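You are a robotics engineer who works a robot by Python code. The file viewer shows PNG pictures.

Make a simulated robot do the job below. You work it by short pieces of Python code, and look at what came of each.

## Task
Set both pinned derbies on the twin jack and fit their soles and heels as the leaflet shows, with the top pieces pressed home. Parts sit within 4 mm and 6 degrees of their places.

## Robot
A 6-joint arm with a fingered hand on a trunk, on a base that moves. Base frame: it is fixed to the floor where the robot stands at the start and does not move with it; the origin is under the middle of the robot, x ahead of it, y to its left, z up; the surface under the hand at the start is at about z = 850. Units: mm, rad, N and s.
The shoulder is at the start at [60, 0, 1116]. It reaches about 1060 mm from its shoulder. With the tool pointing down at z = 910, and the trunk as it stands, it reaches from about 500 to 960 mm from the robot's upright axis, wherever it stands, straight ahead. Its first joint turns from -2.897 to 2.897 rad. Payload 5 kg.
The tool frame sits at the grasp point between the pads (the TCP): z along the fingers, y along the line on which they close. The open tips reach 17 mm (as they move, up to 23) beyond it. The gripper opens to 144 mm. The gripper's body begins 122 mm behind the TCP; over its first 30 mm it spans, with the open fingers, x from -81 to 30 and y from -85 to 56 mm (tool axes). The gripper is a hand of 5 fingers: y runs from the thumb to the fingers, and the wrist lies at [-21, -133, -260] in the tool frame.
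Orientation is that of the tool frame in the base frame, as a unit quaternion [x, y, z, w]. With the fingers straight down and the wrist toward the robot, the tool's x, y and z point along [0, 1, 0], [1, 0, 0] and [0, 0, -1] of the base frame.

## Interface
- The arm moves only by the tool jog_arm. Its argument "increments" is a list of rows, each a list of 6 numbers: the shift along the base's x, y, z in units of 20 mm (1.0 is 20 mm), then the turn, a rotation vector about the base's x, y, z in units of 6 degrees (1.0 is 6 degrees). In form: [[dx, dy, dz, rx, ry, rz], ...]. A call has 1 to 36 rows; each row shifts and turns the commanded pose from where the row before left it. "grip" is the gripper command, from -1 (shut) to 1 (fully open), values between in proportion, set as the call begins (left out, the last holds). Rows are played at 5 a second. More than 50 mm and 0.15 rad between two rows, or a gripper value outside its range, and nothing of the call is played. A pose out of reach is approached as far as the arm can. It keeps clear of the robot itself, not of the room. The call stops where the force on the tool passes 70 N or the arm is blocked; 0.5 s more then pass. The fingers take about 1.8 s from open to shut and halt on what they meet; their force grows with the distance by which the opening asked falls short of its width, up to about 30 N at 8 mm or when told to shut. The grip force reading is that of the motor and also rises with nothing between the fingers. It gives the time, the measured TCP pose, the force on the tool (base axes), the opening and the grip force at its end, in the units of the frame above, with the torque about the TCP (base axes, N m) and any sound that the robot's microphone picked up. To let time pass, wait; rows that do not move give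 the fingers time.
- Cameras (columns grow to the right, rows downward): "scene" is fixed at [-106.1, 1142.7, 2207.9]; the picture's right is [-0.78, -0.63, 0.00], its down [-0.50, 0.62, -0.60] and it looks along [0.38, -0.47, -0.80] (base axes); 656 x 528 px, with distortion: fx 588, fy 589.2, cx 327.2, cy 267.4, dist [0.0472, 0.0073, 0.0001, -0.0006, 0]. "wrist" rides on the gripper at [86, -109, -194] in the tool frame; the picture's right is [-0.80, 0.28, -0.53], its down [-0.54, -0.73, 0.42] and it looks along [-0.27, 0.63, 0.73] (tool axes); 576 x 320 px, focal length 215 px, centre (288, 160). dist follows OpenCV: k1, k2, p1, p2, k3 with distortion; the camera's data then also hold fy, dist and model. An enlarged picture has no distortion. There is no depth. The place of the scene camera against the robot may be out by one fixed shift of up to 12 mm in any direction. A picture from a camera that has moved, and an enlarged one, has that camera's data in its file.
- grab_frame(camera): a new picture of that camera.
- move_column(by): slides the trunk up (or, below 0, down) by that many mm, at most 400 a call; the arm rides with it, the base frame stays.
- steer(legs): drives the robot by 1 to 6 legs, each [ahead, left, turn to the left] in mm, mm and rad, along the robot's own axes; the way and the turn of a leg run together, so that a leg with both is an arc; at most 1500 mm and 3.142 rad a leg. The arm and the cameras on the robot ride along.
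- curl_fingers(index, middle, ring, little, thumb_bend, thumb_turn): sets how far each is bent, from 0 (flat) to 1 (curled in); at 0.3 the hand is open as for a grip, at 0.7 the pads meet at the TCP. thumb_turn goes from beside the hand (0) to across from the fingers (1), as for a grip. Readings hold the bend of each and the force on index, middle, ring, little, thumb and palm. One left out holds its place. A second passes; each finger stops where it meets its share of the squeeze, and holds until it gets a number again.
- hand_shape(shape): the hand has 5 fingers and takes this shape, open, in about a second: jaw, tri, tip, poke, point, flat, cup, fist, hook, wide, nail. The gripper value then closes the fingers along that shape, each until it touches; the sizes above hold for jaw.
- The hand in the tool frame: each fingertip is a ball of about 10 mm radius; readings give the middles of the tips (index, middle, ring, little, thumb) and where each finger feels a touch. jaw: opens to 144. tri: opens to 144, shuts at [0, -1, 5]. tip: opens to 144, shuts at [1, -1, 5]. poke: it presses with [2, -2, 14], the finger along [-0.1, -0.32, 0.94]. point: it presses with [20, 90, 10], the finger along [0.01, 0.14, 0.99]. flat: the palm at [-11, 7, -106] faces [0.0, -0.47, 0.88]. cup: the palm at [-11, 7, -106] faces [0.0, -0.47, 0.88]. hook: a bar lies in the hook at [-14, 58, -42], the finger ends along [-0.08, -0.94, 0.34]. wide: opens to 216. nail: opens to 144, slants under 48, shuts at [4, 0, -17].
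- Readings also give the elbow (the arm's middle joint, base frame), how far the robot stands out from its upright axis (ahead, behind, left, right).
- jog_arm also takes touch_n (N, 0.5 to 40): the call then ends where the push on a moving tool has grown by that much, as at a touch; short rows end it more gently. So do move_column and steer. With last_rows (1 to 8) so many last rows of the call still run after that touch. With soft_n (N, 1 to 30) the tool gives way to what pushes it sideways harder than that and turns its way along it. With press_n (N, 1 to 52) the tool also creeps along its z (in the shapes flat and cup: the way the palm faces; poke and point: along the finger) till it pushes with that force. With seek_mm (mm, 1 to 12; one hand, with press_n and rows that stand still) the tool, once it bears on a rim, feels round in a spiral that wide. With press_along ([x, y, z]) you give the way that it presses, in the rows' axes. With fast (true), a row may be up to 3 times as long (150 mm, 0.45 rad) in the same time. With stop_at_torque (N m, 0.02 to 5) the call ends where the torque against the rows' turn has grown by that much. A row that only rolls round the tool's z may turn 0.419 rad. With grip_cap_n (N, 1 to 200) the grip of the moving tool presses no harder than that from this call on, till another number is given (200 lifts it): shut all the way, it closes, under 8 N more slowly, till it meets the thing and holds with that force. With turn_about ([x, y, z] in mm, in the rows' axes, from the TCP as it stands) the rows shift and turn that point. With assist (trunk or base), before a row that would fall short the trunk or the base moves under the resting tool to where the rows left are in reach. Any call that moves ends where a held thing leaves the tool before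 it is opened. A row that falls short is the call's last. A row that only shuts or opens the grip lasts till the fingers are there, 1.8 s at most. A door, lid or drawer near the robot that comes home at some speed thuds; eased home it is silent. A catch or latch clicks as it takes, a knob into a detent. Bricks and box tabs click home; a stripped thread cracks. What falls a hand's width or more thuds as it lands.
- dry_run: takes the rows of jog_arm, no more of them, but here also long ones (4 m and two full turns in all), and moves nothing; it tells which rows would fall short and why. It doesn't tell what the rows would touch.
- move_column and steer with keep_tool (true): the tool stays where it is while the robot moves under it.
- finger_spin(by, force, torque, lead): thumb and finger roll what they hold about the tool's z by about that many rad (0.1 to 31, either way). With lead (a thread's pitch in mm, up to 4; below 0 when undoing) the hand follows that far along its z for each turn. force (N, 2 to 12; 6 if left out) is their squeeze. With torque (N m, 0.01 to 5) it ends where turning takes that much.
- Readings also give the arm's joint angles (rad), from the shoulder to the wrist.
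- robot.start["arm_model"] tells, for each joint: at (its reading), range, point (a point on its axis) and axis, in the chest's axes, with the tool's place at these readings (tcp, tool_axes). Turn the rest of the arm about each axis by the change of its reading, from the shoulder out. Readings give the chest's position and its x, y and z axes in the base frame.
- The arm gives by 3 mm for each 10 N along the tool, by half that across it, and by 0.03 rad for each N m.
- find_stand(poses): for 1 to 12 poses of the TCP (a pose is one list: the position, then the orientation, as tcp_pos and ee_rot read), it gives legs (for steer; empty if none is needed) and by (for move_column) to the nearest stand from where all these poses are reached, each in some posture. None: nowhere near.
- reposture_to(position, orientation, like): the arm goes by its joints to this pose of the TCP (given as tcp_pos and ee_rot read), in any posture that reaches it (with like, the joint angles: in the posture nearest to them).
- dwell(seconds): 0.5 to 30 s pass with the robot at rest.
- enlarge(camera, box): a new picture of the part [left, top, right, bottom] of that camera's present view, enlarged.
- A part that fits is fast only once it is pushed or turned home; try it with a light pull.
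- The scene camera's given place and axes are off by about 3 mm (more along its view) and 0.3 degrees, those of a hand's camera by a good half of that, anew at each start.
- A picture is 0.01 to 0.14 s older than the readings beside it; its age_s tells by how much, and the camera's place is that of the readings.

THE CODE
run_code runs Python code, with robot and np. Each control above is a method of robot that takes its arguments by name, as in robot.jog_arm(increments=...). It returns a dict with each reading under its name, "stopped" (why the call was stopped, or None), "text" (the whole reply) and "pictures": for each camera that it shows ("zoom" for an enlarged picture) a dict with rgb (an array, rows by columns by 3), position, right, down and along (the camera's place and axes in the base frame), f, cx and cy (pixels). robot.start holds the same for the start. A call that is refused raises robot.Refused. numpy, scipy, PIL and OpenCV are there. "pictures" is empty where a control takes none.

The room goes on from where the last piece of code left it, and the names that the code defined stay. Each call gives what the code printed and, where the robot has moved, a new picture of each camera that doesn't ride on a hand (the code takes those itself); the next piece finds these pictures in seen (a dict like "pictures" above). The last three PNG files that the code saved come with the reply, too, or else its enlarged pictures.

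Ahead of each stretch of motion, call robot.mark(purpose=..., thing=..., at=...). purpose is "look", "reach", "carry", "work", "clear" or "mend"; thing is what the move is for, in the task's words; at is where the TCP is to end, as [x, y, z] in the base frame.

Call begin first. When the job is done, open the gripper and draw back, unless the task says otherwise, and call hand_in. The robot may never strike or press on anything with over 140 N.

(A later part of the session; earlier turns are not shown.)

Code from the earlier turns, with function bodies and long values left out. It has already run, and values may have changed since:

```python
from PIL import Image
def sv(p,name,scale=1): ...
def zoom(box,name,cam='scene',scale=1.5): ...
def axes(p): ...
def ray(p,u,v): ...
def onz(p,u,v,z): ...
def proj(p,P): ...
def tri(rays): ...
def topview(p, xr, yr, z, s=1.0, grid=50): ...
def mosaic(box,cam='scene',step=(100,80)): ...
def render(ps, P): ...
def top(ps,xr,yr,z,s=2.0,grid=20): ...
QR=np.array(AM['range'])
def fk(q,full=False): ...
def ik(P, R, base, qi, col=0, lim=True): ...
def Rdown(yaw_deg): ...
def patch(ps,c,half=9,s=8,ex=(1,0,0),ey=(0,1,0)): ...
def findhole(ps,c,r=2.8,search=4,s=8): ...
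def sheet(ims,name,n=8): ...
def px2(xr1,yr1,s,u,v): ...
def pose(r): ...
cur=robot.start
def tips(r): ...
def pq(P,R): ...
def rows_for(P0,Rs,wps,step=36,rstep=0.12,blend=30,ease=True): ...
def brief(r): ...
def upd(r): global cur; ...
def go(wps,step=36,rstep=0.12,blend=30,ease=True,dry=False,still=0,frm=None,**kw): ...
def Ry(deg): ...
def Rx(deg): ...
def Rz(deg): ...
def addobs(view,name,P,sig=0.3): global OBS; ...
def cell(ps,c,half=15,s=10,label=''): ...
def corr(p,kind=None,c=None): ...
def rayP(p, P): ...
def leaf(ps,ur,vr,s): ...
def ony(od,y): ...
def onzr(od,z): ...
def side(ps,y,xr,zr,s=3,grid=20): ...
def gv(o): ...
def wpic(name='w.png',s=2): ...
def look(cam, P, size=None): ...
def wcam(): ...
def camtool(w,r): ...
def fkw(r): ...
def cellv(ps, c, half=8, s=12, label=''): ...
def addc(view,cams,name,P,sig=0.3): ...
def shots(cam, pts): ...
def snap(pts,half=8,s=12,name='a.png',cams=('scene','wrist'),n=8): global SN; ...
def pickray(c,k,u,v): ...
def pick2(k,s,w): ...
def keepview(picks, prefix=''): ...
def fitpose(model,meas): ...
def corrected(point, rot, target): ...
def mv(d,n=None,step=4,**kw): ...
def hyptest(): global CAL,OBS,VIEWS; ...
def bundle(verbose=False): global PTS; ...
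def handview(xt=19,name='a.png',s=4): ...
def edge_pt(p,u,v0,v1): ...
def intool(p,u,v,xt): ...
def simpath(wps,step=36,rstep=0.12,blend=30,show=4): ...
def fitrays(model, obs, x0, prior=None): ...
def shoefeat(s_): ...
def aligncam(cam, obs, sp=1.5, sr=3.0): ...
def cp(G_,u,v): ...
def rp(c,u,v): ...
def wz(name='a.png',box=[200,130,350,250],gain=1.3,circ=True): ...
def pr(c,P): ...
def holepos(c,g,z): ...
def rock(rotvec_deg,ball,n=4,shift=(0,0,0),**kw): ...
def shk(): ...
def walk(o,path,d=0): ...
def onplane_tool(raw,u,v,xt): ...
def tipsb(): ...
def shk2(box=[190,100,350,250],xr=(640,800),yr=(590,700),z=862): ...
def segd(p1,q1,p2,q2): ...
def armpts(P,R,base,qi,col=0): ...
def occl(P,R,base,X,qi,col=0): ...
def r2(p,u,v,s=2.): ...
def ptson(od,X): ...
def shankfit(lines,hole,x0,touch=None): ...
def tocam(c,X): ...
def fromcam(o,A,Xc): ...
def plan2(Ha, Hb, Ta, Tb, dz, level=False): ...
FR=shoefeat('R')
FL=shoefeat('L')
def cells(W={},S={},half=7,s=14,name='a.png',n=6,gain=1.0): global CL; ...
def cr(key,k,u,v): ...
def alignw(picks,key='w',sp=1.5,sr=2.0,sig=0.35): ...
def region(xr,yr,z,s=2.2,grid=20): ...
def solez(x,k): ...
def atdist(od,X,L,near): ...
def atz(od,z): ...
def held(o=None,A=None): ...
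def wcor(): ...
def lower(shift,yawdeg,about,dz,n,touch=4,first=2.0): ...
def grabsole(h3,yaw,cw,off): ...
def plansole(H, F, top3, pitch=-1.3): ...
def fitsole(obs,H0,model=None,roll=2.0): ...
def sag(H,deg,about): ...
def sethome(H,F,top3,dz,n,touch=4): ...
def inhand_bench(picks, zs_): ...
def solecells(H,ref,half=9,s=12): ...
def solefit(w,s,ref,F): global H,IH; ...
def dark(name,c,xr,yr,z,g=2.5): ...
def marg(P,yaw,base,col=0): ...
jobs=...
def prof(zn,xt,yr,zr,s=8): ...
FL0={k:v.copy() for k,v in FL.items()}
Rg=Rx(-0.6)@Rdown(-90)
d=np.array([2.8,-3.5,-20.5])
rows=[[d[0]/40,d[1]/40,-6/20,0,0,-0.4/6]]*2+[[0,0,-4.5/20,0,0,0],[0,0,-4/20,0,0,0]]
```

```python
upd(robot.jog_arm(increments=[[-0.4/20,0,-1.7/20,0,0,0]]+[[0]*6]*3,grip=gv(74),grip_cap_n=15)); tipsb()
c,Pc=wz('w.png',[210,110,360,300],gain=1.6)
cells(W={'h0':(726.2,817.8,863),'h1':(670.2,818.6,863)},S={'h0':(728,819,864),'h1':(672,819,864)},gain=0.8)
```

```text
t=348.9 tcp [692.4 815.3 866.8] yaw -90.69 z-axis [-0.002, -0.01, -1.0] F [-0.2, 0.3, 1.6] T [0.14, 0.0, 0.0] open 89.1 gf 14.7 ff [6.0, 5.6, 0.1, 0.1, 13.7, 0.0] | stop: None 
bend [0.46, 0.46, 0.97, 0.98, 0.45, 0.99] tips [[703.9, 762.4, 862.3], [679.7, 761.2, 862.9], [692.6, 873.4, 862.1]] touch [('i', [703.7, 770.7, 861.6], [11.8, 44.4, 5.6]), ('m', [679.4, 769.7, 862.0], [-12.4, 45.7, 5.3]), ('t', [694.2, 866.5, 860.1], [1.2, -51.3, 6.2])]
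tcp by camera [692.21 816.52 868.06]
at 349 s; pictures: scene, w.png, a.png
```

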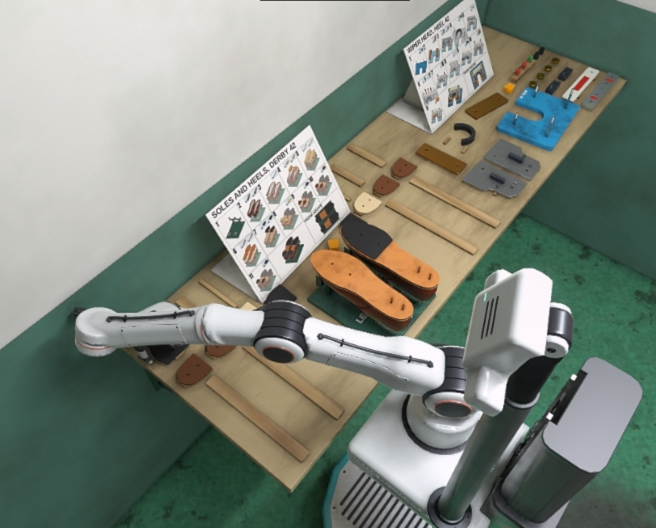

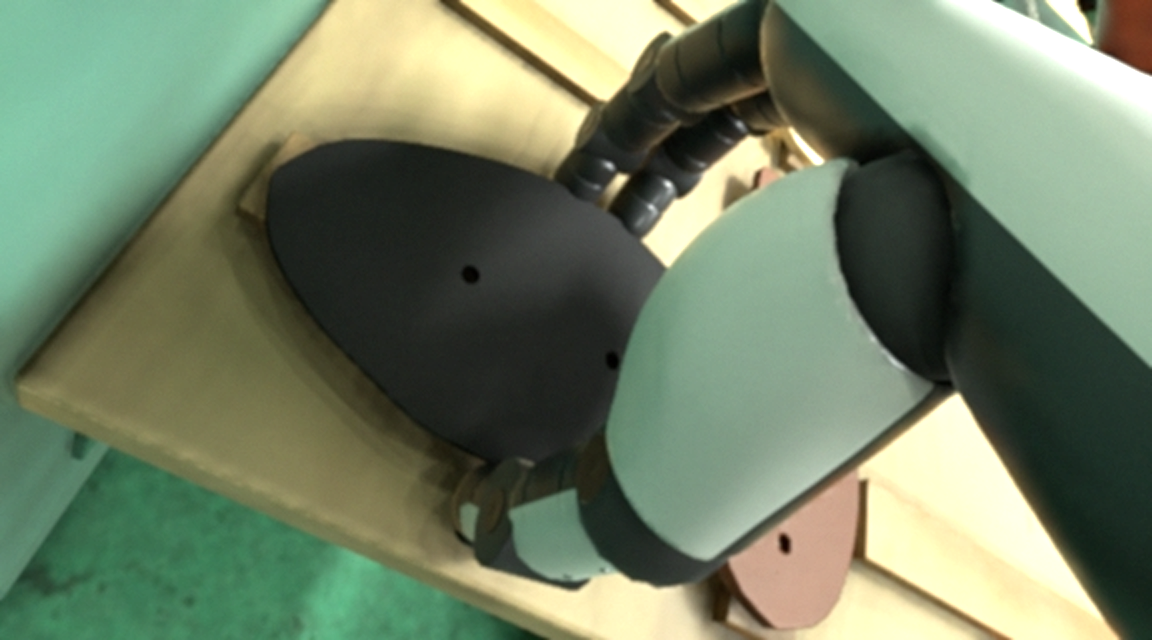

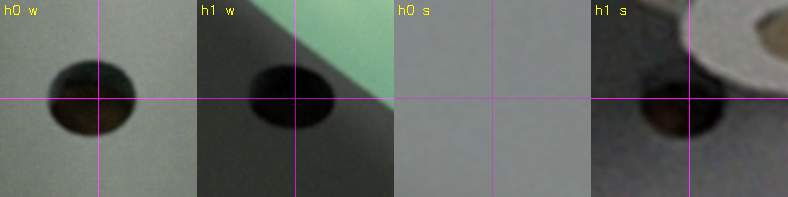

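```python
r0=cr('w','h0',92,98); r1=cr('w','h1',95,97); cw=CL['cam']['w'][0]
for z in (862,863,864): 
    a,b=atz(r0,z),atz(r1,z); print(z,a,b,np.linalg.norm(a-b))
H0,H1=atz(r0,863.3),atz(r1,863.3)
IH={'h0':tocam(cw,H0),'h1':tocam(cw,H1)}
P,R=pose(cur)
Pt,Rt=plan2(H0,H1,FL['t0'],FL['t1'],16)
Pt=Pt+[0,1.0,0]
robot.mark(purpose='carry',thing='left half sole',at=[float(x) for x in Pt.round(1)])
go([(P+[0,0,38],R),((590,760,1000),R),((470,590,1060),Rt),((Pt[0]+3,Pt[1]+15,1056),Rt),(Pt,Rt)],step=32,still=2); tipsb()
h=held(); print(h)
cells(W={'h0':h['h0'],'h1':h['h1'],'t3':FL['t3'],'t2':FL['t2'],'R0':FR['t0'],'R1':FR['t1']},S={'h0':h['h0'],'h1':h['h1'],'t3':FL['t3'],'t2':FL['t2'],'R0':FR['t0'],'R1':FR['t1']},gain=0.8)
w=robot.grab_frame(camera='wrist')['pictures']['wrist']; sv(w,'w.png',2)
sv(look('scene',(425,400,1010),1.3),'s.png',1.4)
```

```text
862 [726.32 817.07 862.  ] [669.74 817.84 862.  ] 56.59012281223236
863 [726.59 817.61 863.  ] [670.29 818.38 863.  ] 56.304479717767755
864 [726.85 818.16 864.  ] [670.83 818.93 864.  ] 56.01883662330304
t=354.2 tcp [ 425.1  428.8 1024.8] yaw -89.08 z-axis [0.0, -0.012, -1.0] F [0.5, -0.5, -1.2] T [-0.01, -0.01, 0.0] open 87.8 gf 15.6 ff [8.4, 7.1, 0.0, 0.1, 15.1, 0.0] | stop: None 
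bend [0.46, 0.46, 1.0, 1.0, 0.45, 1.0] tips [[438.9, 375.7, 1020.4], [413.5, 374.1, 1020.2], [424.5, 486.1, 1020.2]] touch [('i', [437.5, 383.2, 1021.9], [11.7, 45.8, 3.4]), ('m', [412.5, 383.1, 1020.1], [-13.3, 45.4, 5.2]), ('t', [424.5, 478.1, 1022.4], [0.2, -49.3, 1.8])]
{'h0': array([ 460.25,  430.52, 1020.37]), 'h1': array([ 404.04,  429.48, 1020.37])}
at 354 s; pictures: scene, a.png, w.png, s.png
```

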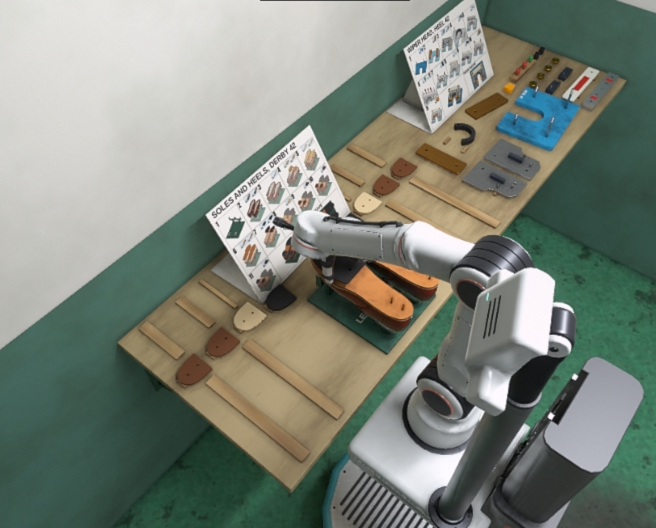

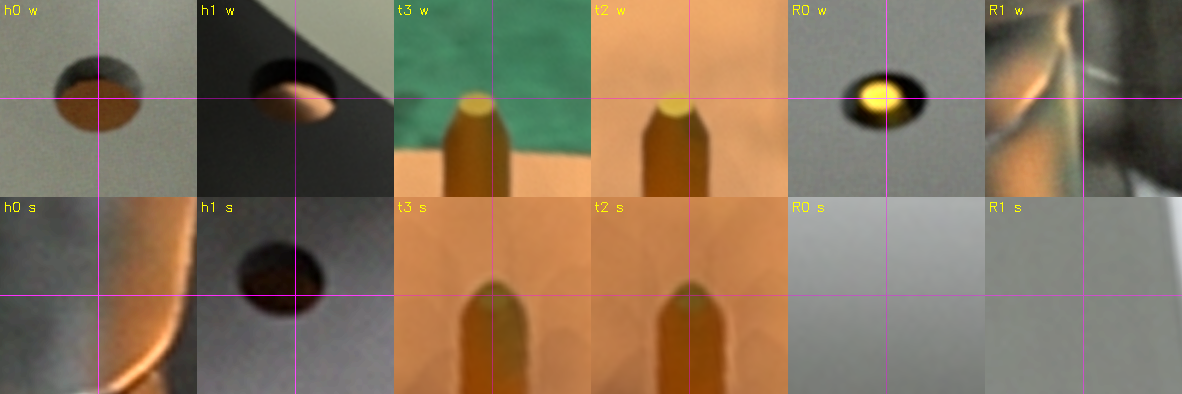

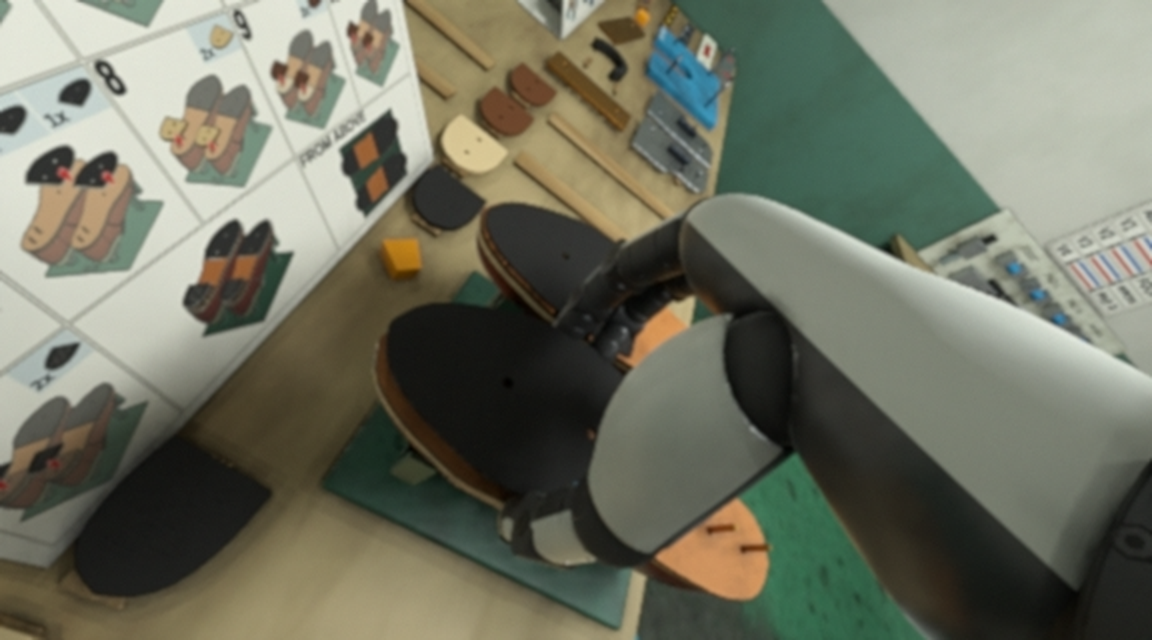

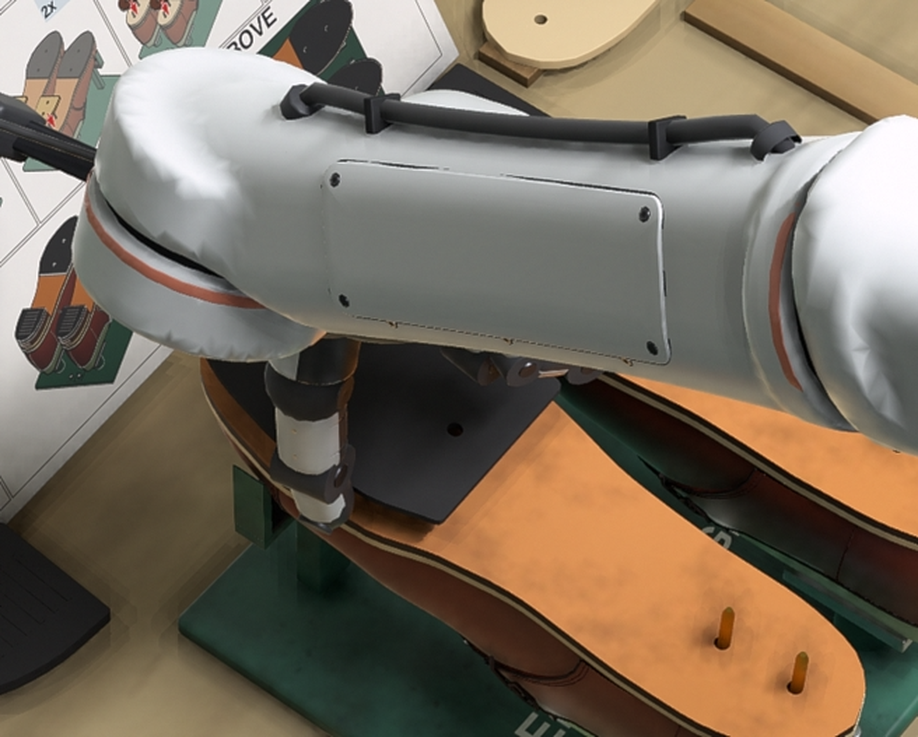

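```python
FR['t0']=np.array([459.2,308.0,1004.9]);FR['t1']=np.array([403.1,307.8,1005.8])
CL['P']['w','R0']=FR['t0']
mw,ow,Aw=alignw({'t3':(82,104),'t2':(85,104),'R0':(92,97)})
r0=cr('w','h0',98,94); r1=cr('w','h1',96,91); s1=cr('s','h1',84,82)
X1,e=tri([mw(r1),s1]); print(X1,e)
print(held(ow,Aw))
X0=atdist(mw(r0),X1,56.1,X1+[56,0,0]); print('h0',X0,[atz(mw(r0),z) for z in (1021,1022)])
print(FL['t0'],FL['t1'])
```

```text
align [-0.35  0.73  0.47  0.09  0.19 -0.58] res [0.13 0.07 0.03]
[ 404.44  430.83 1023.18] [0.19, 0.19]
{'h0': array([ 459.8 ,  431.3 , 1020.84]), 'h1': array([ 403.59,  430.29, 1020.85])}
h0 [ 460.49  432.87 1024.2 ] [array([ 459.71,  431.08, 1021.  ]), array([ 459.95,  431.64, 1022.  ])]
[ 459.8  430.7 1004.8] [ 403.6   429.7  1006.06]
at 354 s; pictures: none, as the robot has not moved
```

```python
lower((-0.45,-1.05),-0.3,(432,431,1022.6),14.0,5,touch=4,first=3.0); tipsb()
h=held(); print(h)
cells(W={'h0':FL['t0']+[0,0,4],'h1':FL['t1']+[0,0,4],'t3':FL['t3'],'t2':FL['t2'],'R0':FR['t0']},S={'h1':FL['t1']+[0,0,4]},gain=0.8)
sv(look('scene',(425,420,1010),1.0),'s.png',1.4)
```

```text
t=356.3 tcp [ 425.7  426.9 1012.6] yaw -89.08 z-axis [0.0, -0.012, -1.0] F [-0.8, -0.6, 0.2] T [-0.03, 0.02, -0.01] open 87.4 gf 14.8 ff [8.2, 6.8, 0.0, 0.0, 14.3, 0.1] | stop: stopped in row 6: the force on the tool changed by as much as was asked; the commanded pose now lies on the row's line, as far along as the tool got 
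bend [0.47, 0.46, 1.0, 1.0, 0.45, 1.0] tips [[439.2, 374.7, 1008.9], [414.1, 372.2, 1008.0], [423.5, 483.7, 1007.9]] touch [('i', [438.7, 382.4, 1008.7], [12.3, 44.7, 4.4]), ('m', [413.9, 381.0, 1007.5], [-12.5, 45.6, 5.6]), ('t', [424.0, 477.1, 1009.0], [-0.9, -50.3, 3.0])]
{'h0': array([ 458.08,  430.53, 1009.02]), 'h1': array([ 401.87,  429.58, 1008.99])}
at 356 s; pictures: scene, a.png, s.png
```

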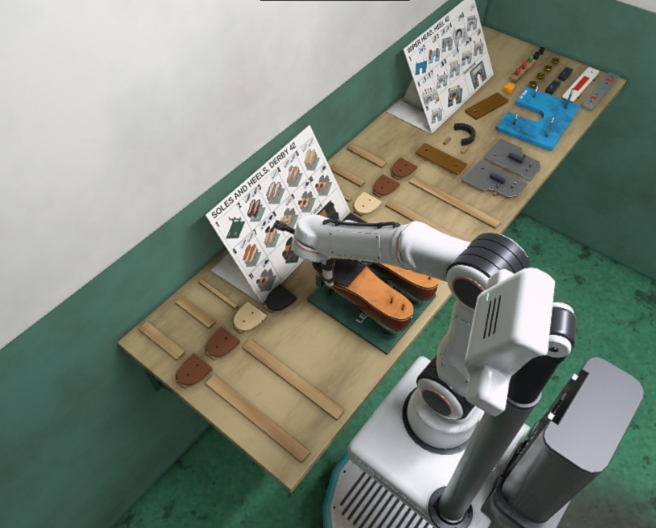

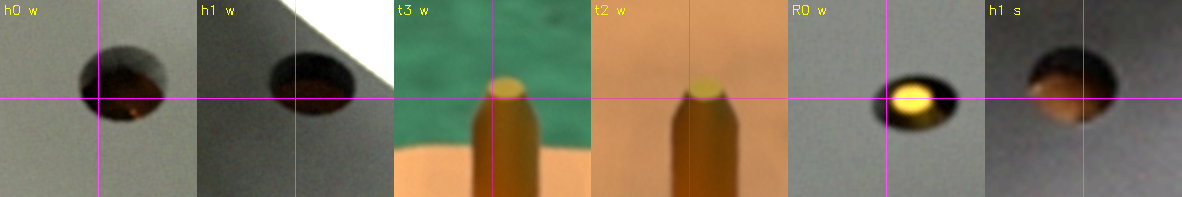

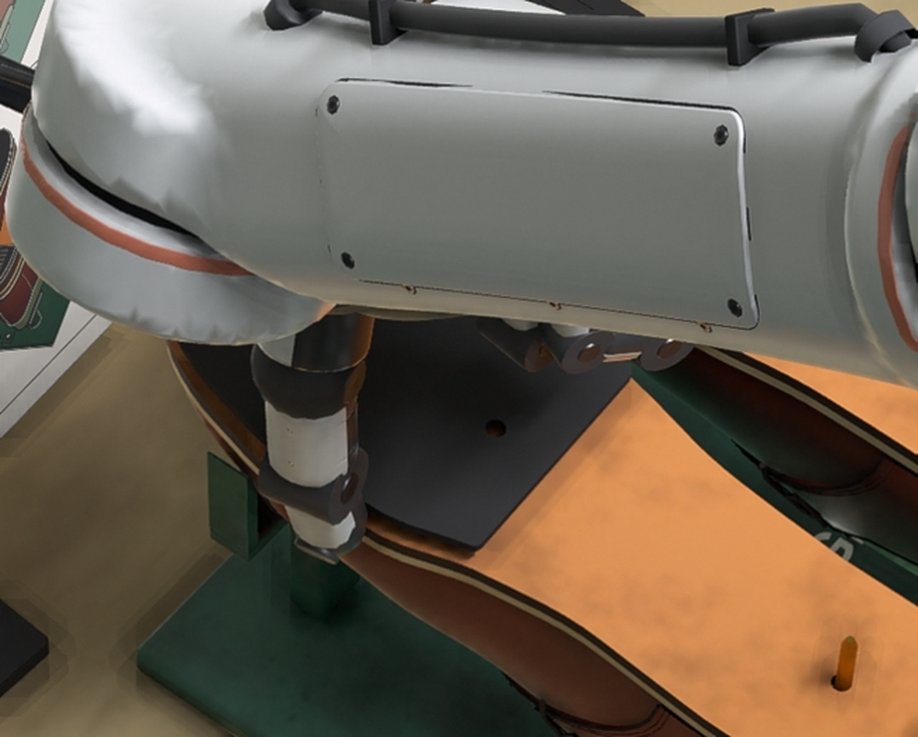

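```python
mw,ow,Aw=alignw({'t3':(112,88),'t2':(114,88),'R0':(124,98)})
r0=cr('w','h0',123,84); r1=cr('w','h1',116,84); s1=cr('s','h1',88,85)
X1,e=tri([mw(r1),s1]); print(X1,e)
print(held(ow,Aw))
X0=atdist(mw(r0),X1,56.1,X1+[56,0,0]); print('h0',X0,[atz(mw(r0),z) for z in (1010,1011)])
print(FL['t0'],FL['t1'])
```

```text
align [ 1.5  -0.23  0.13 -0.01 -0.34  0.74] res [0.05 0.06 0.1 ]
[ 404.2   430.12 1011.58] [0.03, 0.03]
{'h0': array([ 459.73,  430.26, 1009.13]), 'h1': array([ 403.52,  429.27, 1009.08])}
h0 [ 460.25  432.11 1012.6 ] [array([ 459.61,  430.66, 1010.  ]), array([ 459.86,  431.22, 1011.  ])]
[ 459.8  430.7 1004.8] [ 403.6   429.7  1006.06]
at 356 s; pictures: none, as the robot has not moved
```

```python
mv((-0.3,-0.3,-2.8),n=2,still=1); tipsb()
cells(W={'h0':FL['t0']+[0,0,3],'h1':FL['t1']+[0,0,3],'t3':FL['t3'],'t2':FL['t2'],'R0':FR['t0']},S={'h1':FL['t1']+[0,0,3]},gain=0.8)
sv(look('scene',(425,420,1010),1.0),'s.png',1.4)
```

```text
t=357.1 tcp [ 425.2  426.6 1012.4] yaw -89.08 z-axis [0.002, -0.012, -1.0] F [0.4, -1.0, 5.6] T [-0.03, 0.03, -0.01] open 87.1 gf 14.5 ff [9.2, 7.1, 0.0, 0.0, 15.0, 0.0] | stop: None 
bend [0.47, 0.46, 1.0, 1.0, 0.45, 0.99] tips [[438.7, 374.4, 1008.8], [413.1, 373.4, 1007.8], [424.6, 483.7, 1008.6]] touch [('i', [438.8, 380.6, 1007.7], [12.9, 46.2, 5.3]), ('m', [414.9, 379.0, 1007.2], [-11.1, 47.4, 5.7]), ('t', [424.2, 476.3, 1008.8], [-0.2, -49.7, 3.0])]
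at 357 s; pictures: scene, a.png, s.png
```

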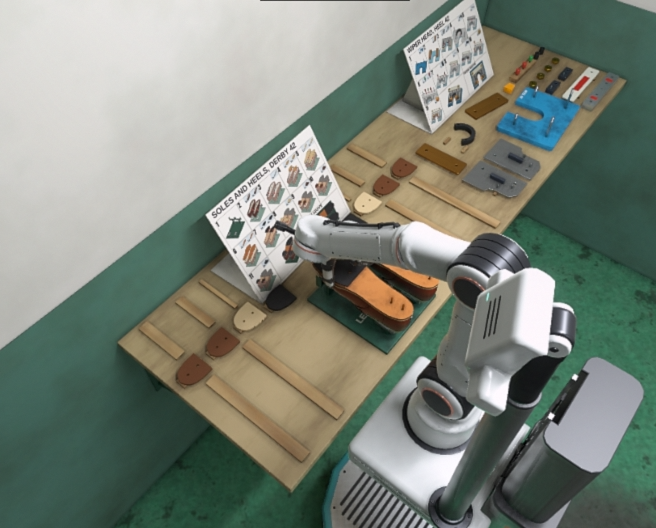

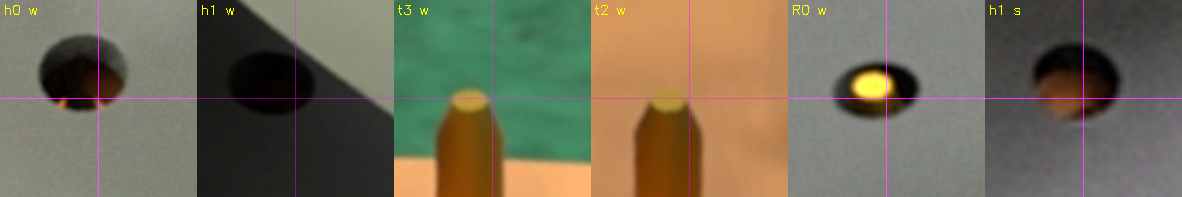

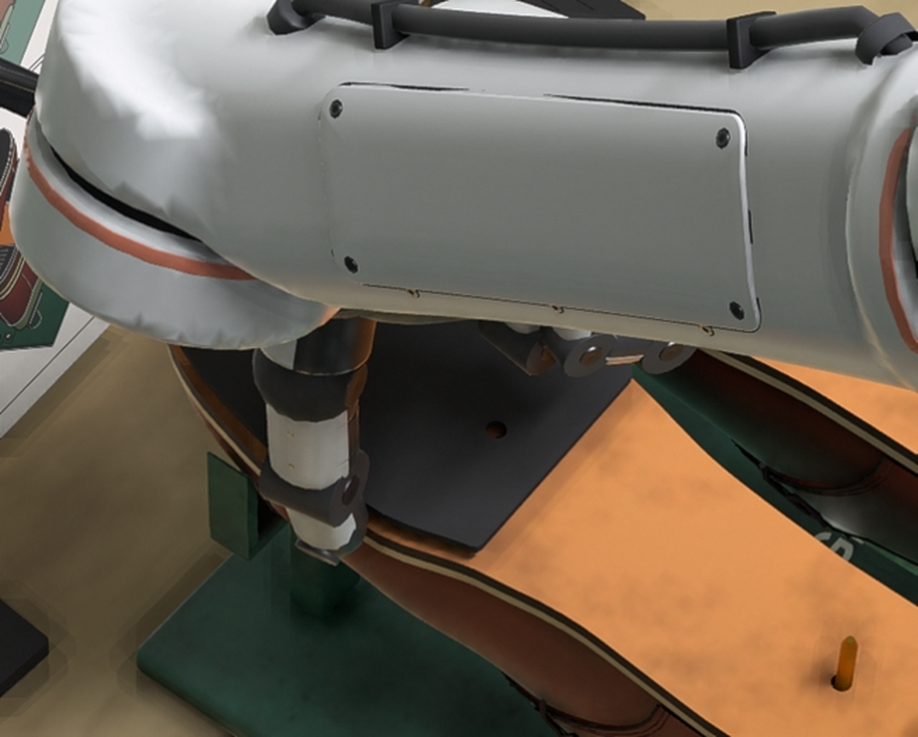

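```python
robot.mark(purpose='clear',thing='left half sole',at=[425,427,1012])
upd(robot.jog_arm(increments=[[0,0,0.8/20,0,0,0],[0]*6],grip=gv(99))); tipsb()
cells(W={'h0':FL['t0'],'h1':FL['t1'],'t3':FL['t3'],'t2':FL['t2'],'R0':FR['t0']},S={'h1':FL['t1']},gain=0.8)
sv(look('scene',(425,420,1010),1.0),'s.png',1.4)
```

```text
t=360.0 tcp [ 424.1  426.4 1010.6] yaw -89.08 z-axis [0.0, -0.014, -1.0] F [0.0, 1.9, 1.1] T [-0.06, 0.01, -0.05] open 98.4 gf 0.0 ff [0.1, 2.6, 0.0, 0.0, 0.0, 0.1] | stop: None 
bend [0.42, 0.43, 0.96, 0.96, 0.43, 0.99] tips [[436.8, 366.9, 1006.9], [413.1, 367.4, 1007.1], [422.5, 487.6, 1005.4]] touch [('m', [413.7, 355.2, 1005.6], [-11.5, 70.9, 6.0])]
at 360 s; pictures: scene, a.png, s.png
```

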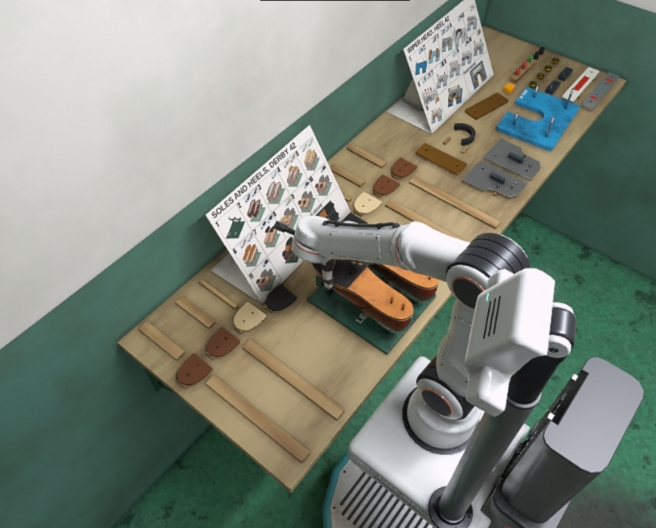

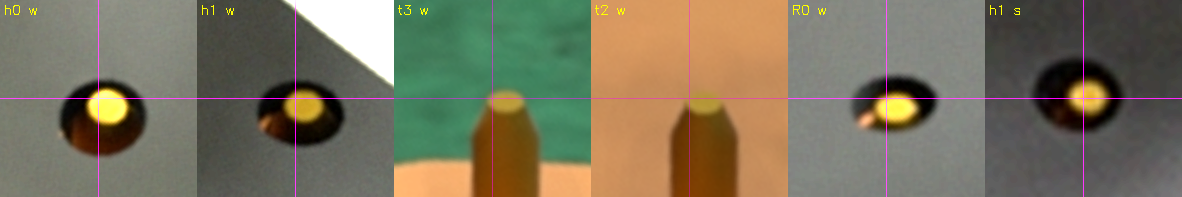

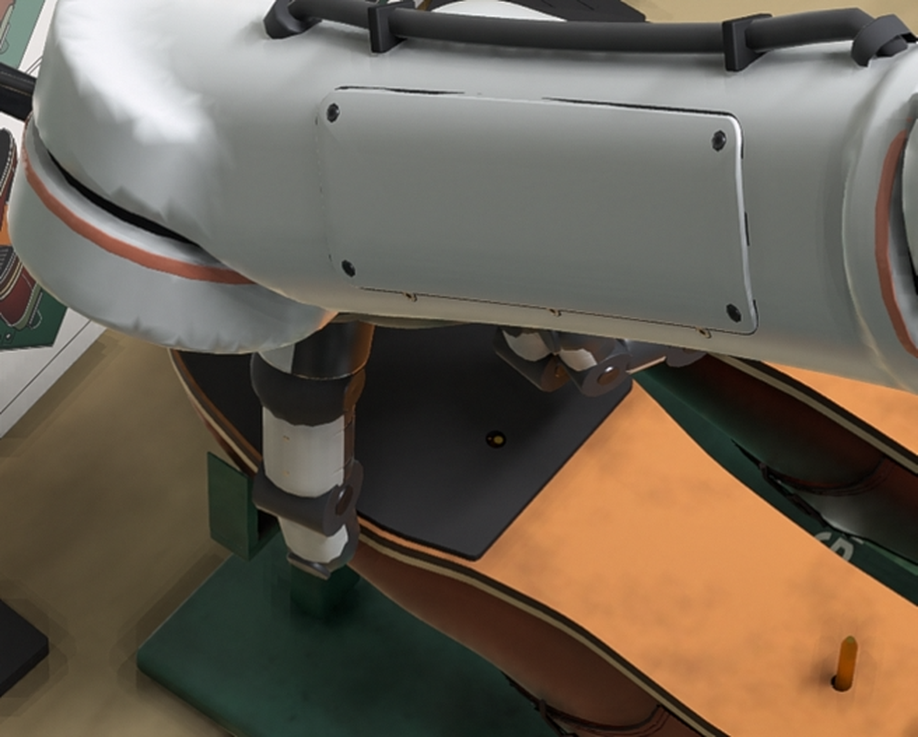

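```python
robot.mark(purpose='mend',thing='left derby',at=[424,426,1018])
tb=np.array(cur['fingertips'][4])
rock((-14,0,0),tb,n=4,shift=(0,2.0,-6.5)); tipsb()
mv((0,-6.0,0),n=3,still=1); tipsb()
cells(S={'L0':FL0['t0'],'L1':FL0['t1'],'L2':FL0['t2'],'L3':FL0['t3']},W={'L0':FL0['t0'],'L1':FL0['t1'],'L2':FL0['t2'],'L3':FL0['t3'],'R0':FR['t0'],'R1':FR['t1']},n=6,gain=0.8)
sv(look('scene',(425,440,1010),1.0),'s.png',1.4)
```

```text
t=361.2 tcp [ 424.6  432.3 1019. ] yaw -89.05 z-axis [0.0, -0.254, -0.967] F [0.5, -0.3, -0.2] T [-0.02, -0.04, 0.02] open 98.6 gf 0.1 ff [0.1, 0.1, 0.1, 0.0, 0.1, 0.1] | stop: None 
bend [0.42, 0.43, 0.95, 0.96, 0.43, 0.99] tips [[437.3, 373.7, 1029.7], [412.4, 372.3, 1028.1], [423.0, 490.5, 999.3]] touch []
t=362.4 tcp [ 425.4  426.5 1018.5] yaw -89.05 z-axis [0.0, -0.252, -0.968] F [0.2, 1.3, 0.8] T [0.06, 0.01, 0.0] open 98.1 gf 0.0 ff [0.0, 0.0, 0.0, 0.0, 1.3, 0.1] | stop: None 
bend [0.42, 0.43, 0.95, 0.96, 0.43, 0.99] tips [[438.1, 367.9, 1029.1], [413.2, 366.5, 1027.5], [424.1, 485.0, 999.1]] touch [('t', [424.7, 475.2, 998.2], [0.1, -52.3, 7.4])]
at 362 s; pictures: scene, a.png, s.png
```

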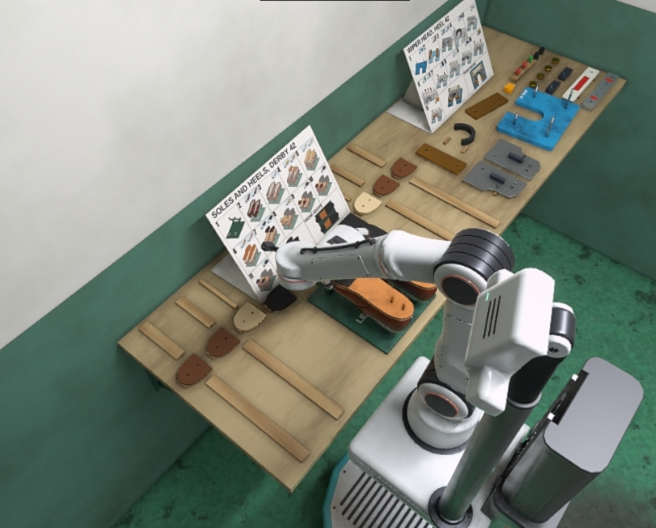

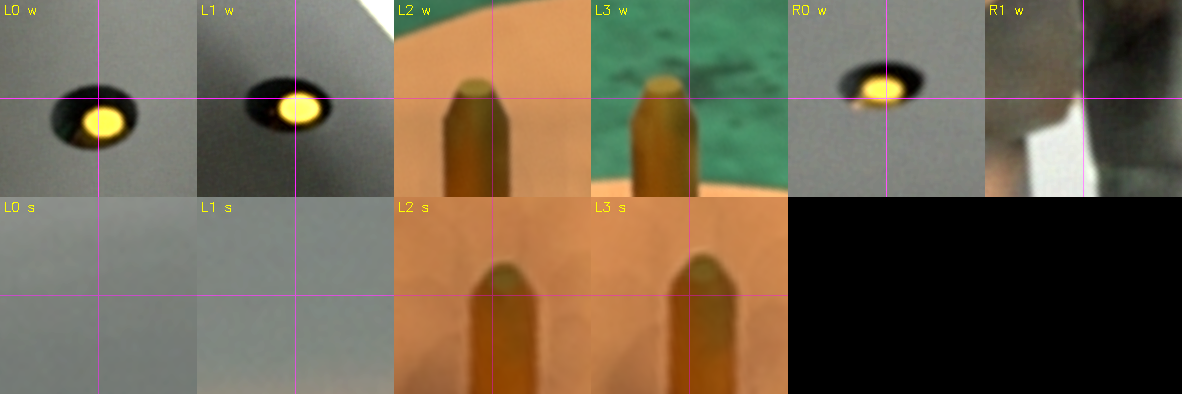

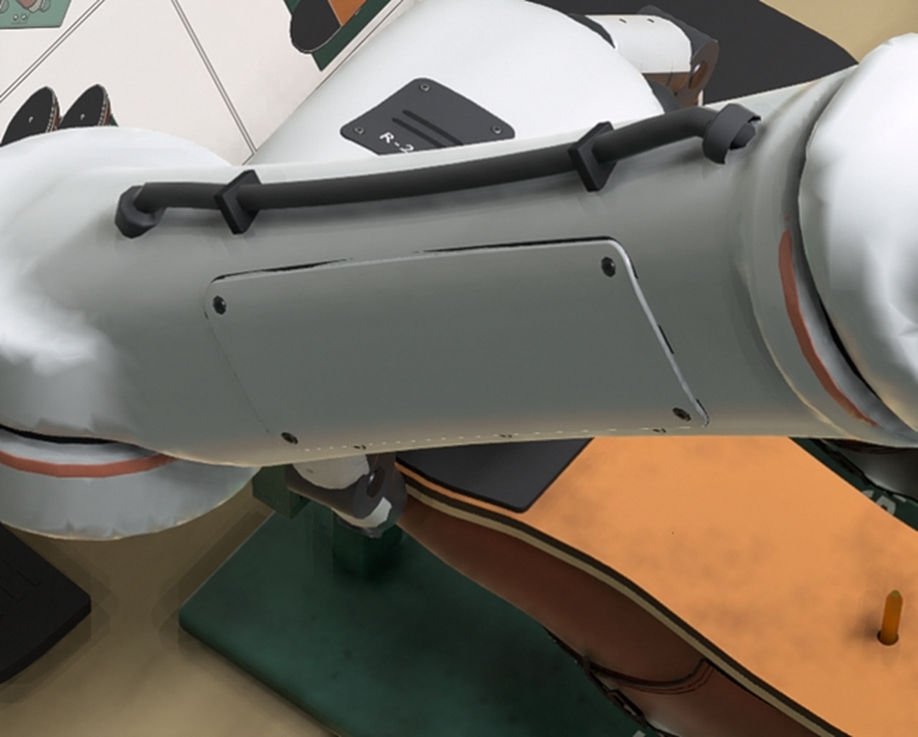

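```python
L2=atz(cr('s','L2',111,82),1012.4); L3=atz(cr('s','L3',112,73),1012.4); print(L2,L3)
CL['P']['w','L2x']=L2
obs=[(L2,ptson(cr('w','L2',81,87),L2),0.35),(L3,ptson(cr('w','L3',73,84),L3),0.35),(FR['t0'],ptson(cr('w','R0',95,89),FR['t0']),0.5)]
mw,ow,Aw=aligncam(CL['cam']['w'][0],obs,1.5,2.0)
print('L0',atz(mw(cr('w','L0',103,122)),1004.8),'L1',atz(mw(cr('w','L1',102,108)),1006.06))
```

```text
[ 277.27  425.26 1012.4 ] [ 244.35  424.5  1012.4 ]
align [-0.28 -0.32 -0.65  0.38  0.18  0.37] res [0.14 0.15 0.18]
L0 [ 460.02  429.47 1004.8 ] L1 [ 404.04  428.48 1006.06]
at 362 s; pictures: none, as the robot has not moved
```

```python
mv((0,-3.7,0),n=3,still=1); tipsb()
cells(S={'L2':FL0['t2'],'L3':FL0['t3']},W={'L0':FL0['t0'],'L1':FL0['t1'],'L2':FL0['t2'],'L3':FL0['t3'],'R0':FR['t0']},n=7,gain=0.8)
```

```text
t=363.4 tcp [ 424.3  422.5 1018.1] yaw -89.05 z-axis [0.0, -0.25, -0.968] F [-0.2, 1.8, 0.8] T [0.07, -0.02, -0.03] open 99.4 gf 0.1 ff [0.1, 0.1, 0.0, 0.0, 2.0, 0.0] | stop: None 
bend [0.42, 0.43, 0.95, 0.96, 0.42, 0.99] tips [[437.0, 363.9, 1028.6], [412.1, 362.5, 1027.0], [424.7, 480.2, 998.8]] touch [('t', [424.0, 470.2, 999.3], [0.5, -50.9, 6.3])]
at 363 s; pictures: scene, a.png
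```

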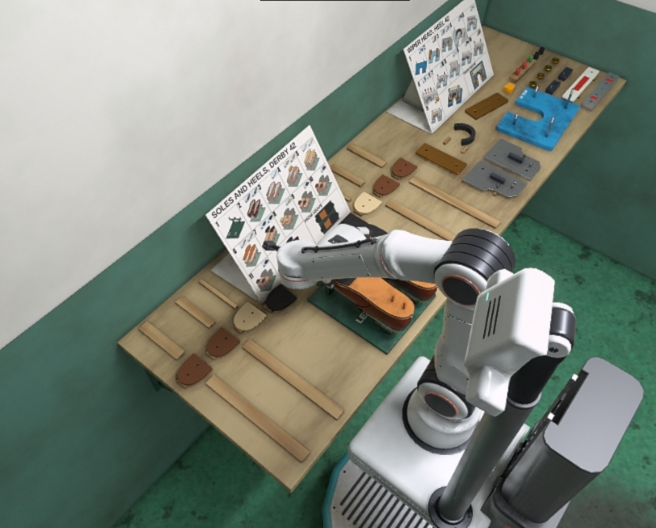

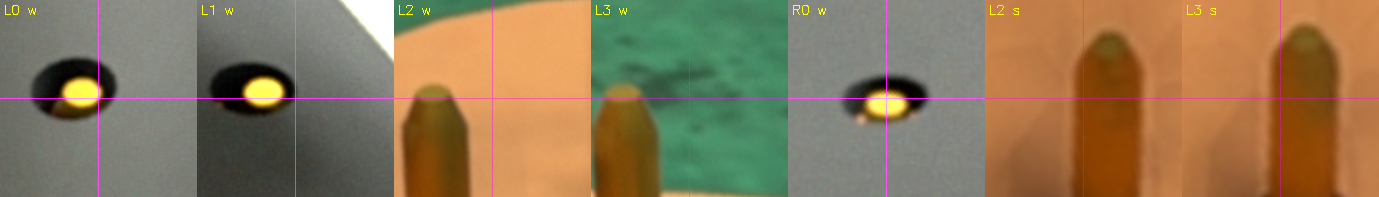

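```python
L2=atz(cr('s','L2',124,46),1012.4); L3=atz(cr('s','L3',123,39),1012.4); print(L2,L3)
obs=[(L2,ptson(cr('w','L2',39,92),L2),0.35),(L3,ptson(cr('w','L3',32,92),L3),0.35),(FR['t0'],ptson(cr('w','R0',98,104),FR['t0']),0.5)]
mw,ow,Aw=aligncam(CL['cam']['w'][0],obs,1.5,2.0)
print('L0',atz(mw(cr('w','L0',82,93)),1004.8),'L1',atz(mw(cr('w','L1',66,92)),1006.06))
sv(look('scene',(330,440,950),1.6),'s.png',1.4)
w=robot.grab_frame(camera='wrist')['pictures']['wrist']; sv(w,'w.png',2)
```

```text
[ 277.91  422.05 1012.4 ] [ 244.91  421.51 1012.4 ]
align [-0.1  -0.17  0.47 -0.02  0.41  0.33] res [0.14 0.08 0.11]
L0 [ 460.43  425.38 1004.8 ] L1 [ 404.63  424.66 1006.06]
at 363 s; pictures: s.png, w.png
```

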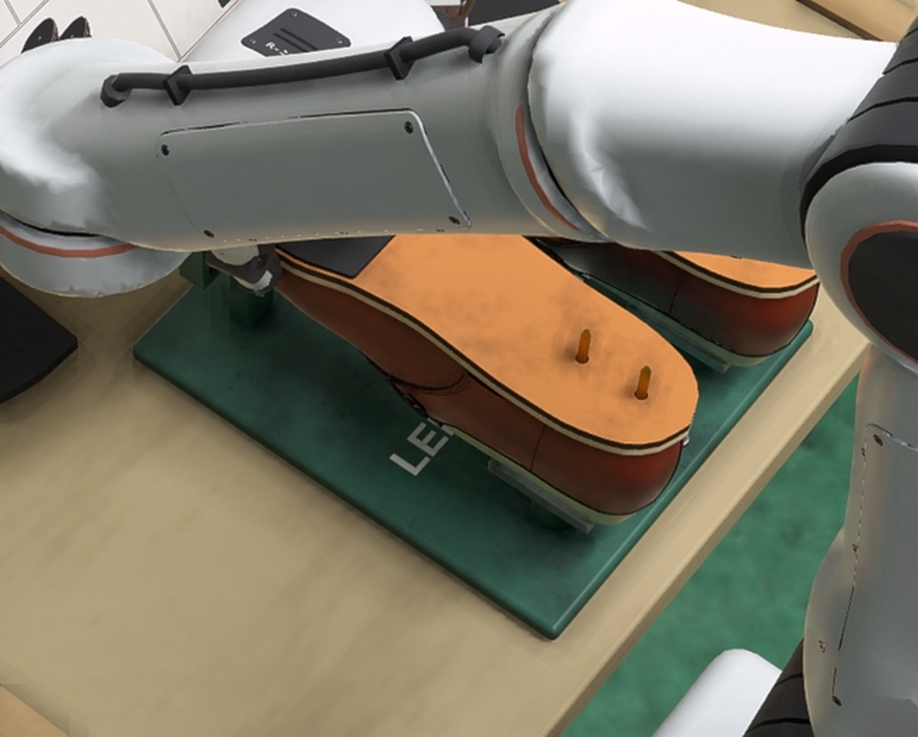

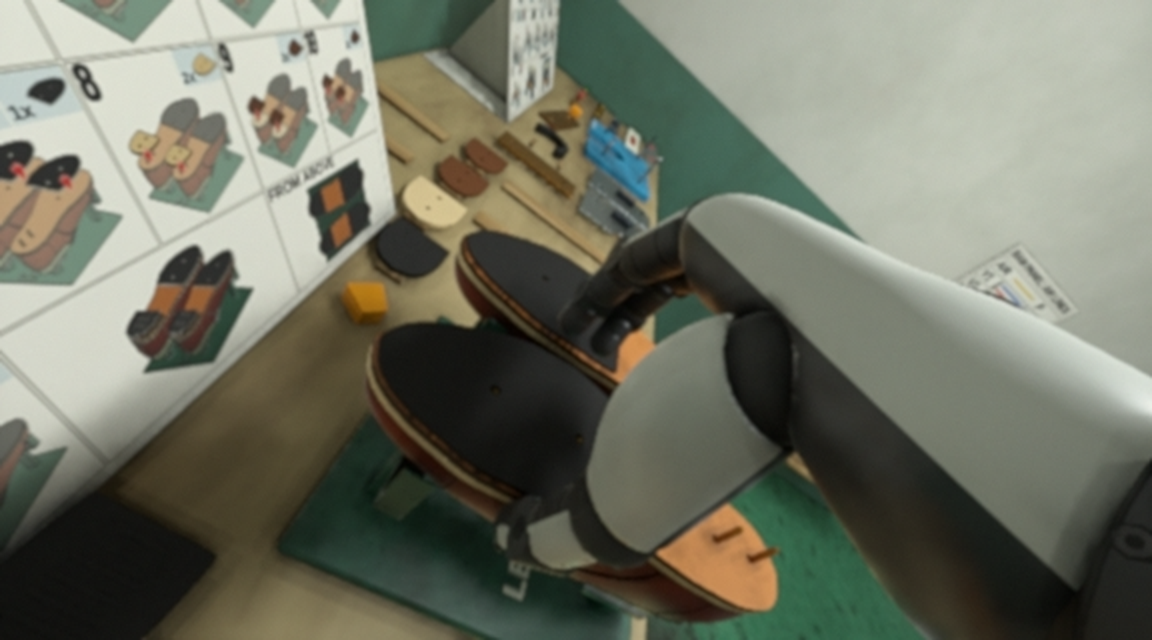

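```python
mv((0,-3.0,-0.8),n=3,touch_n=5); tipsb()
cells(S={'L2':L2,'L3':L3},W={'L0':(460.4,423,1004.8),'L1':(404.6,422.5,1006),'L2':L2,'L3':L3,'R0':FR['t0']},n=7,gain=0.8)
```

```text
t=364.4 tcp [ 423.3  419.7 1019.4] yaw -89.05 z-axis [0.0, -0.248, -0.969] F [1.2, 2.1, 0.2] T [0.11, 0.01, -0.03] open 99.0 gf 0.1 ff [0.1, 0.0, 0.0, 0.0, 2.6, 0.1] | stop: None 
bend [0.42, 0.43, 0.95, 0.96, 0.42, 0.99] tips [[436.0, 361.0, 1029.8], [411.1, 359.7, 1028.2], [422.2, 478.5, 999.9]] touch [('t', [422.2, 468.2, 1001.1], [-0.3, -51.5, 5.7])]
at 364 s; pictures: scene, a.png
```

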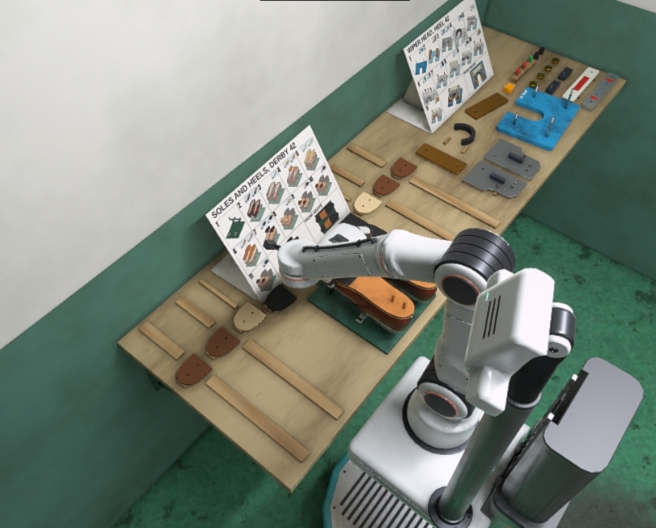

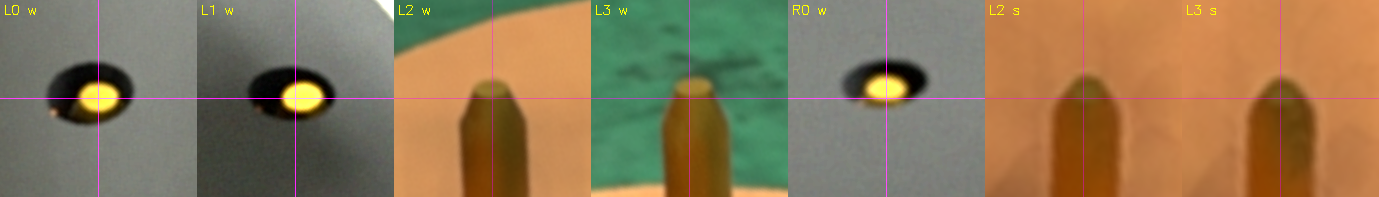

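```python
L2=atz(cr('s','L2',101,89),1012.4); L3=atz(cr('s','L3',100,91),1012.4); print(L2,L3)
obs=[(L2,ptson(cr('w','L2',97,88),L2),0.35),(L3,ptson(cr('w','L3',102,87),L3),0.35),(FR['t0'],ptson(cr('w','R0',98,89),FR['t0']),0.5)]
mw,ow,Aw=aligncam(CL['cam']['w'][0],obs,1.5,2.0)
L0_=atz(mw(cr('w','L0',99,97)),1004.8); L1_=atz(mw(cr('w','L1',105,97)),1006.06); print(L0_,L1_,np.degrees((L0_[1]-L3[1])/215.4))
```

```text
[ 278.08  421.26 1012.4 ] [ 245.05  420.9  1012.4 ]
align [-0.15 -0.82 -1.    0.29  0.01  0.52] res [0.05 0.13 0.21]
[ 460.51  423.04 1004.8 ] [ 404.71  422.84 1006.06] 0.5695384410514043
at 364 s; pictures: none, as the robot has not moved
```

```python
mv((0,-1.4,0),n=1,still=1)
ks=['b2R','b2L','crL','crR','pR90','pL90','tR-90','tL-90','pR0','pL0']
res=[]
for col in (0,-120,-220):
  for bx in (-90,-130,-170,-210):
    for by in (280,330,380):
        ms=[];q6=[]
        for k in ks:
            q,e,m=marg(*jobs[k],(bx,by,0),col); mm=m.copy(); mm[2]=min(QR[3,1]-q[3],q[3]-0.35); ms.append(mm.min() if e<0.5 else -e/100); q6.append(abs(q[5]))
        res.append((min(ms),min(ms[:6]),min(ms[6:]),col,bx,by,ks[int(np.argmin(ms))],round(min(q6),2)))
for r in sorted(res,reverse=True)[:14]: print(np.round(r[:3],2),r[3:])
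```

```text
t=365.1 tcp [ 425.2  418.6 1019. ] yaw -89.05 z-axis [0.0, -0.248, -0.969] F [2.0, 3.8, 1.0] T [0.08, 0.0, -0.05] open 98.7 gf 0.2 ff [0.0, 0.1, 0.0, 0.1, 4.2, 0.0] | stop: None 
[0.31 0.31 0.32] (-220, -90, 280, 'b2L', np.float64(0.77))
[0.3  0.3  0.38] (-220, -130, 330, 'pR90', np.float64(0.86))
[0.23 0.23 0.33] (-220, -90, 330, 'pR90', np.float64(0.83))
[0.2  0.33 0.2 ] (-120, -170, 330, 'pR0', np.float64(0.68))
[0.12 0.32 0.12] (-120, -130, 330, 'pR0', np.float64(0.64))
[0.12 0.2  0.12] (-120, -130, 380, 'pL0', np.float64(0.58))
[0.12 0.28 0.12] (-120, -130, 280, 'pR0', np.float64(0.57))
[0.06 0.27 0.06] (-120, -90, 330, 'pR0', np.float64(0.61))
[0.06 0.06 0.33] (-220, -90, 380, 'pR90', np.float64(0.79))
[0.06 0.13 0.06] (-120, -90, 380, 'pL0', np.float64(0.56))
[0.05 0.35 0.05] (-120, -90, 280, 'pR0', np.float64(0.54))
[-0.03 -0.01 -0.03] (0, -210, 330, 'tL-90', np.float64(0.43))
[-0.03 -0.03  0.19] (-120, -170, 380, 'b2R', np.float64(0.63))
[-0.03 -0.02 -0.03] (-220, -170, 330, 'tL-90', np.float64(0.91))
at 365 s; pictures: scene
```

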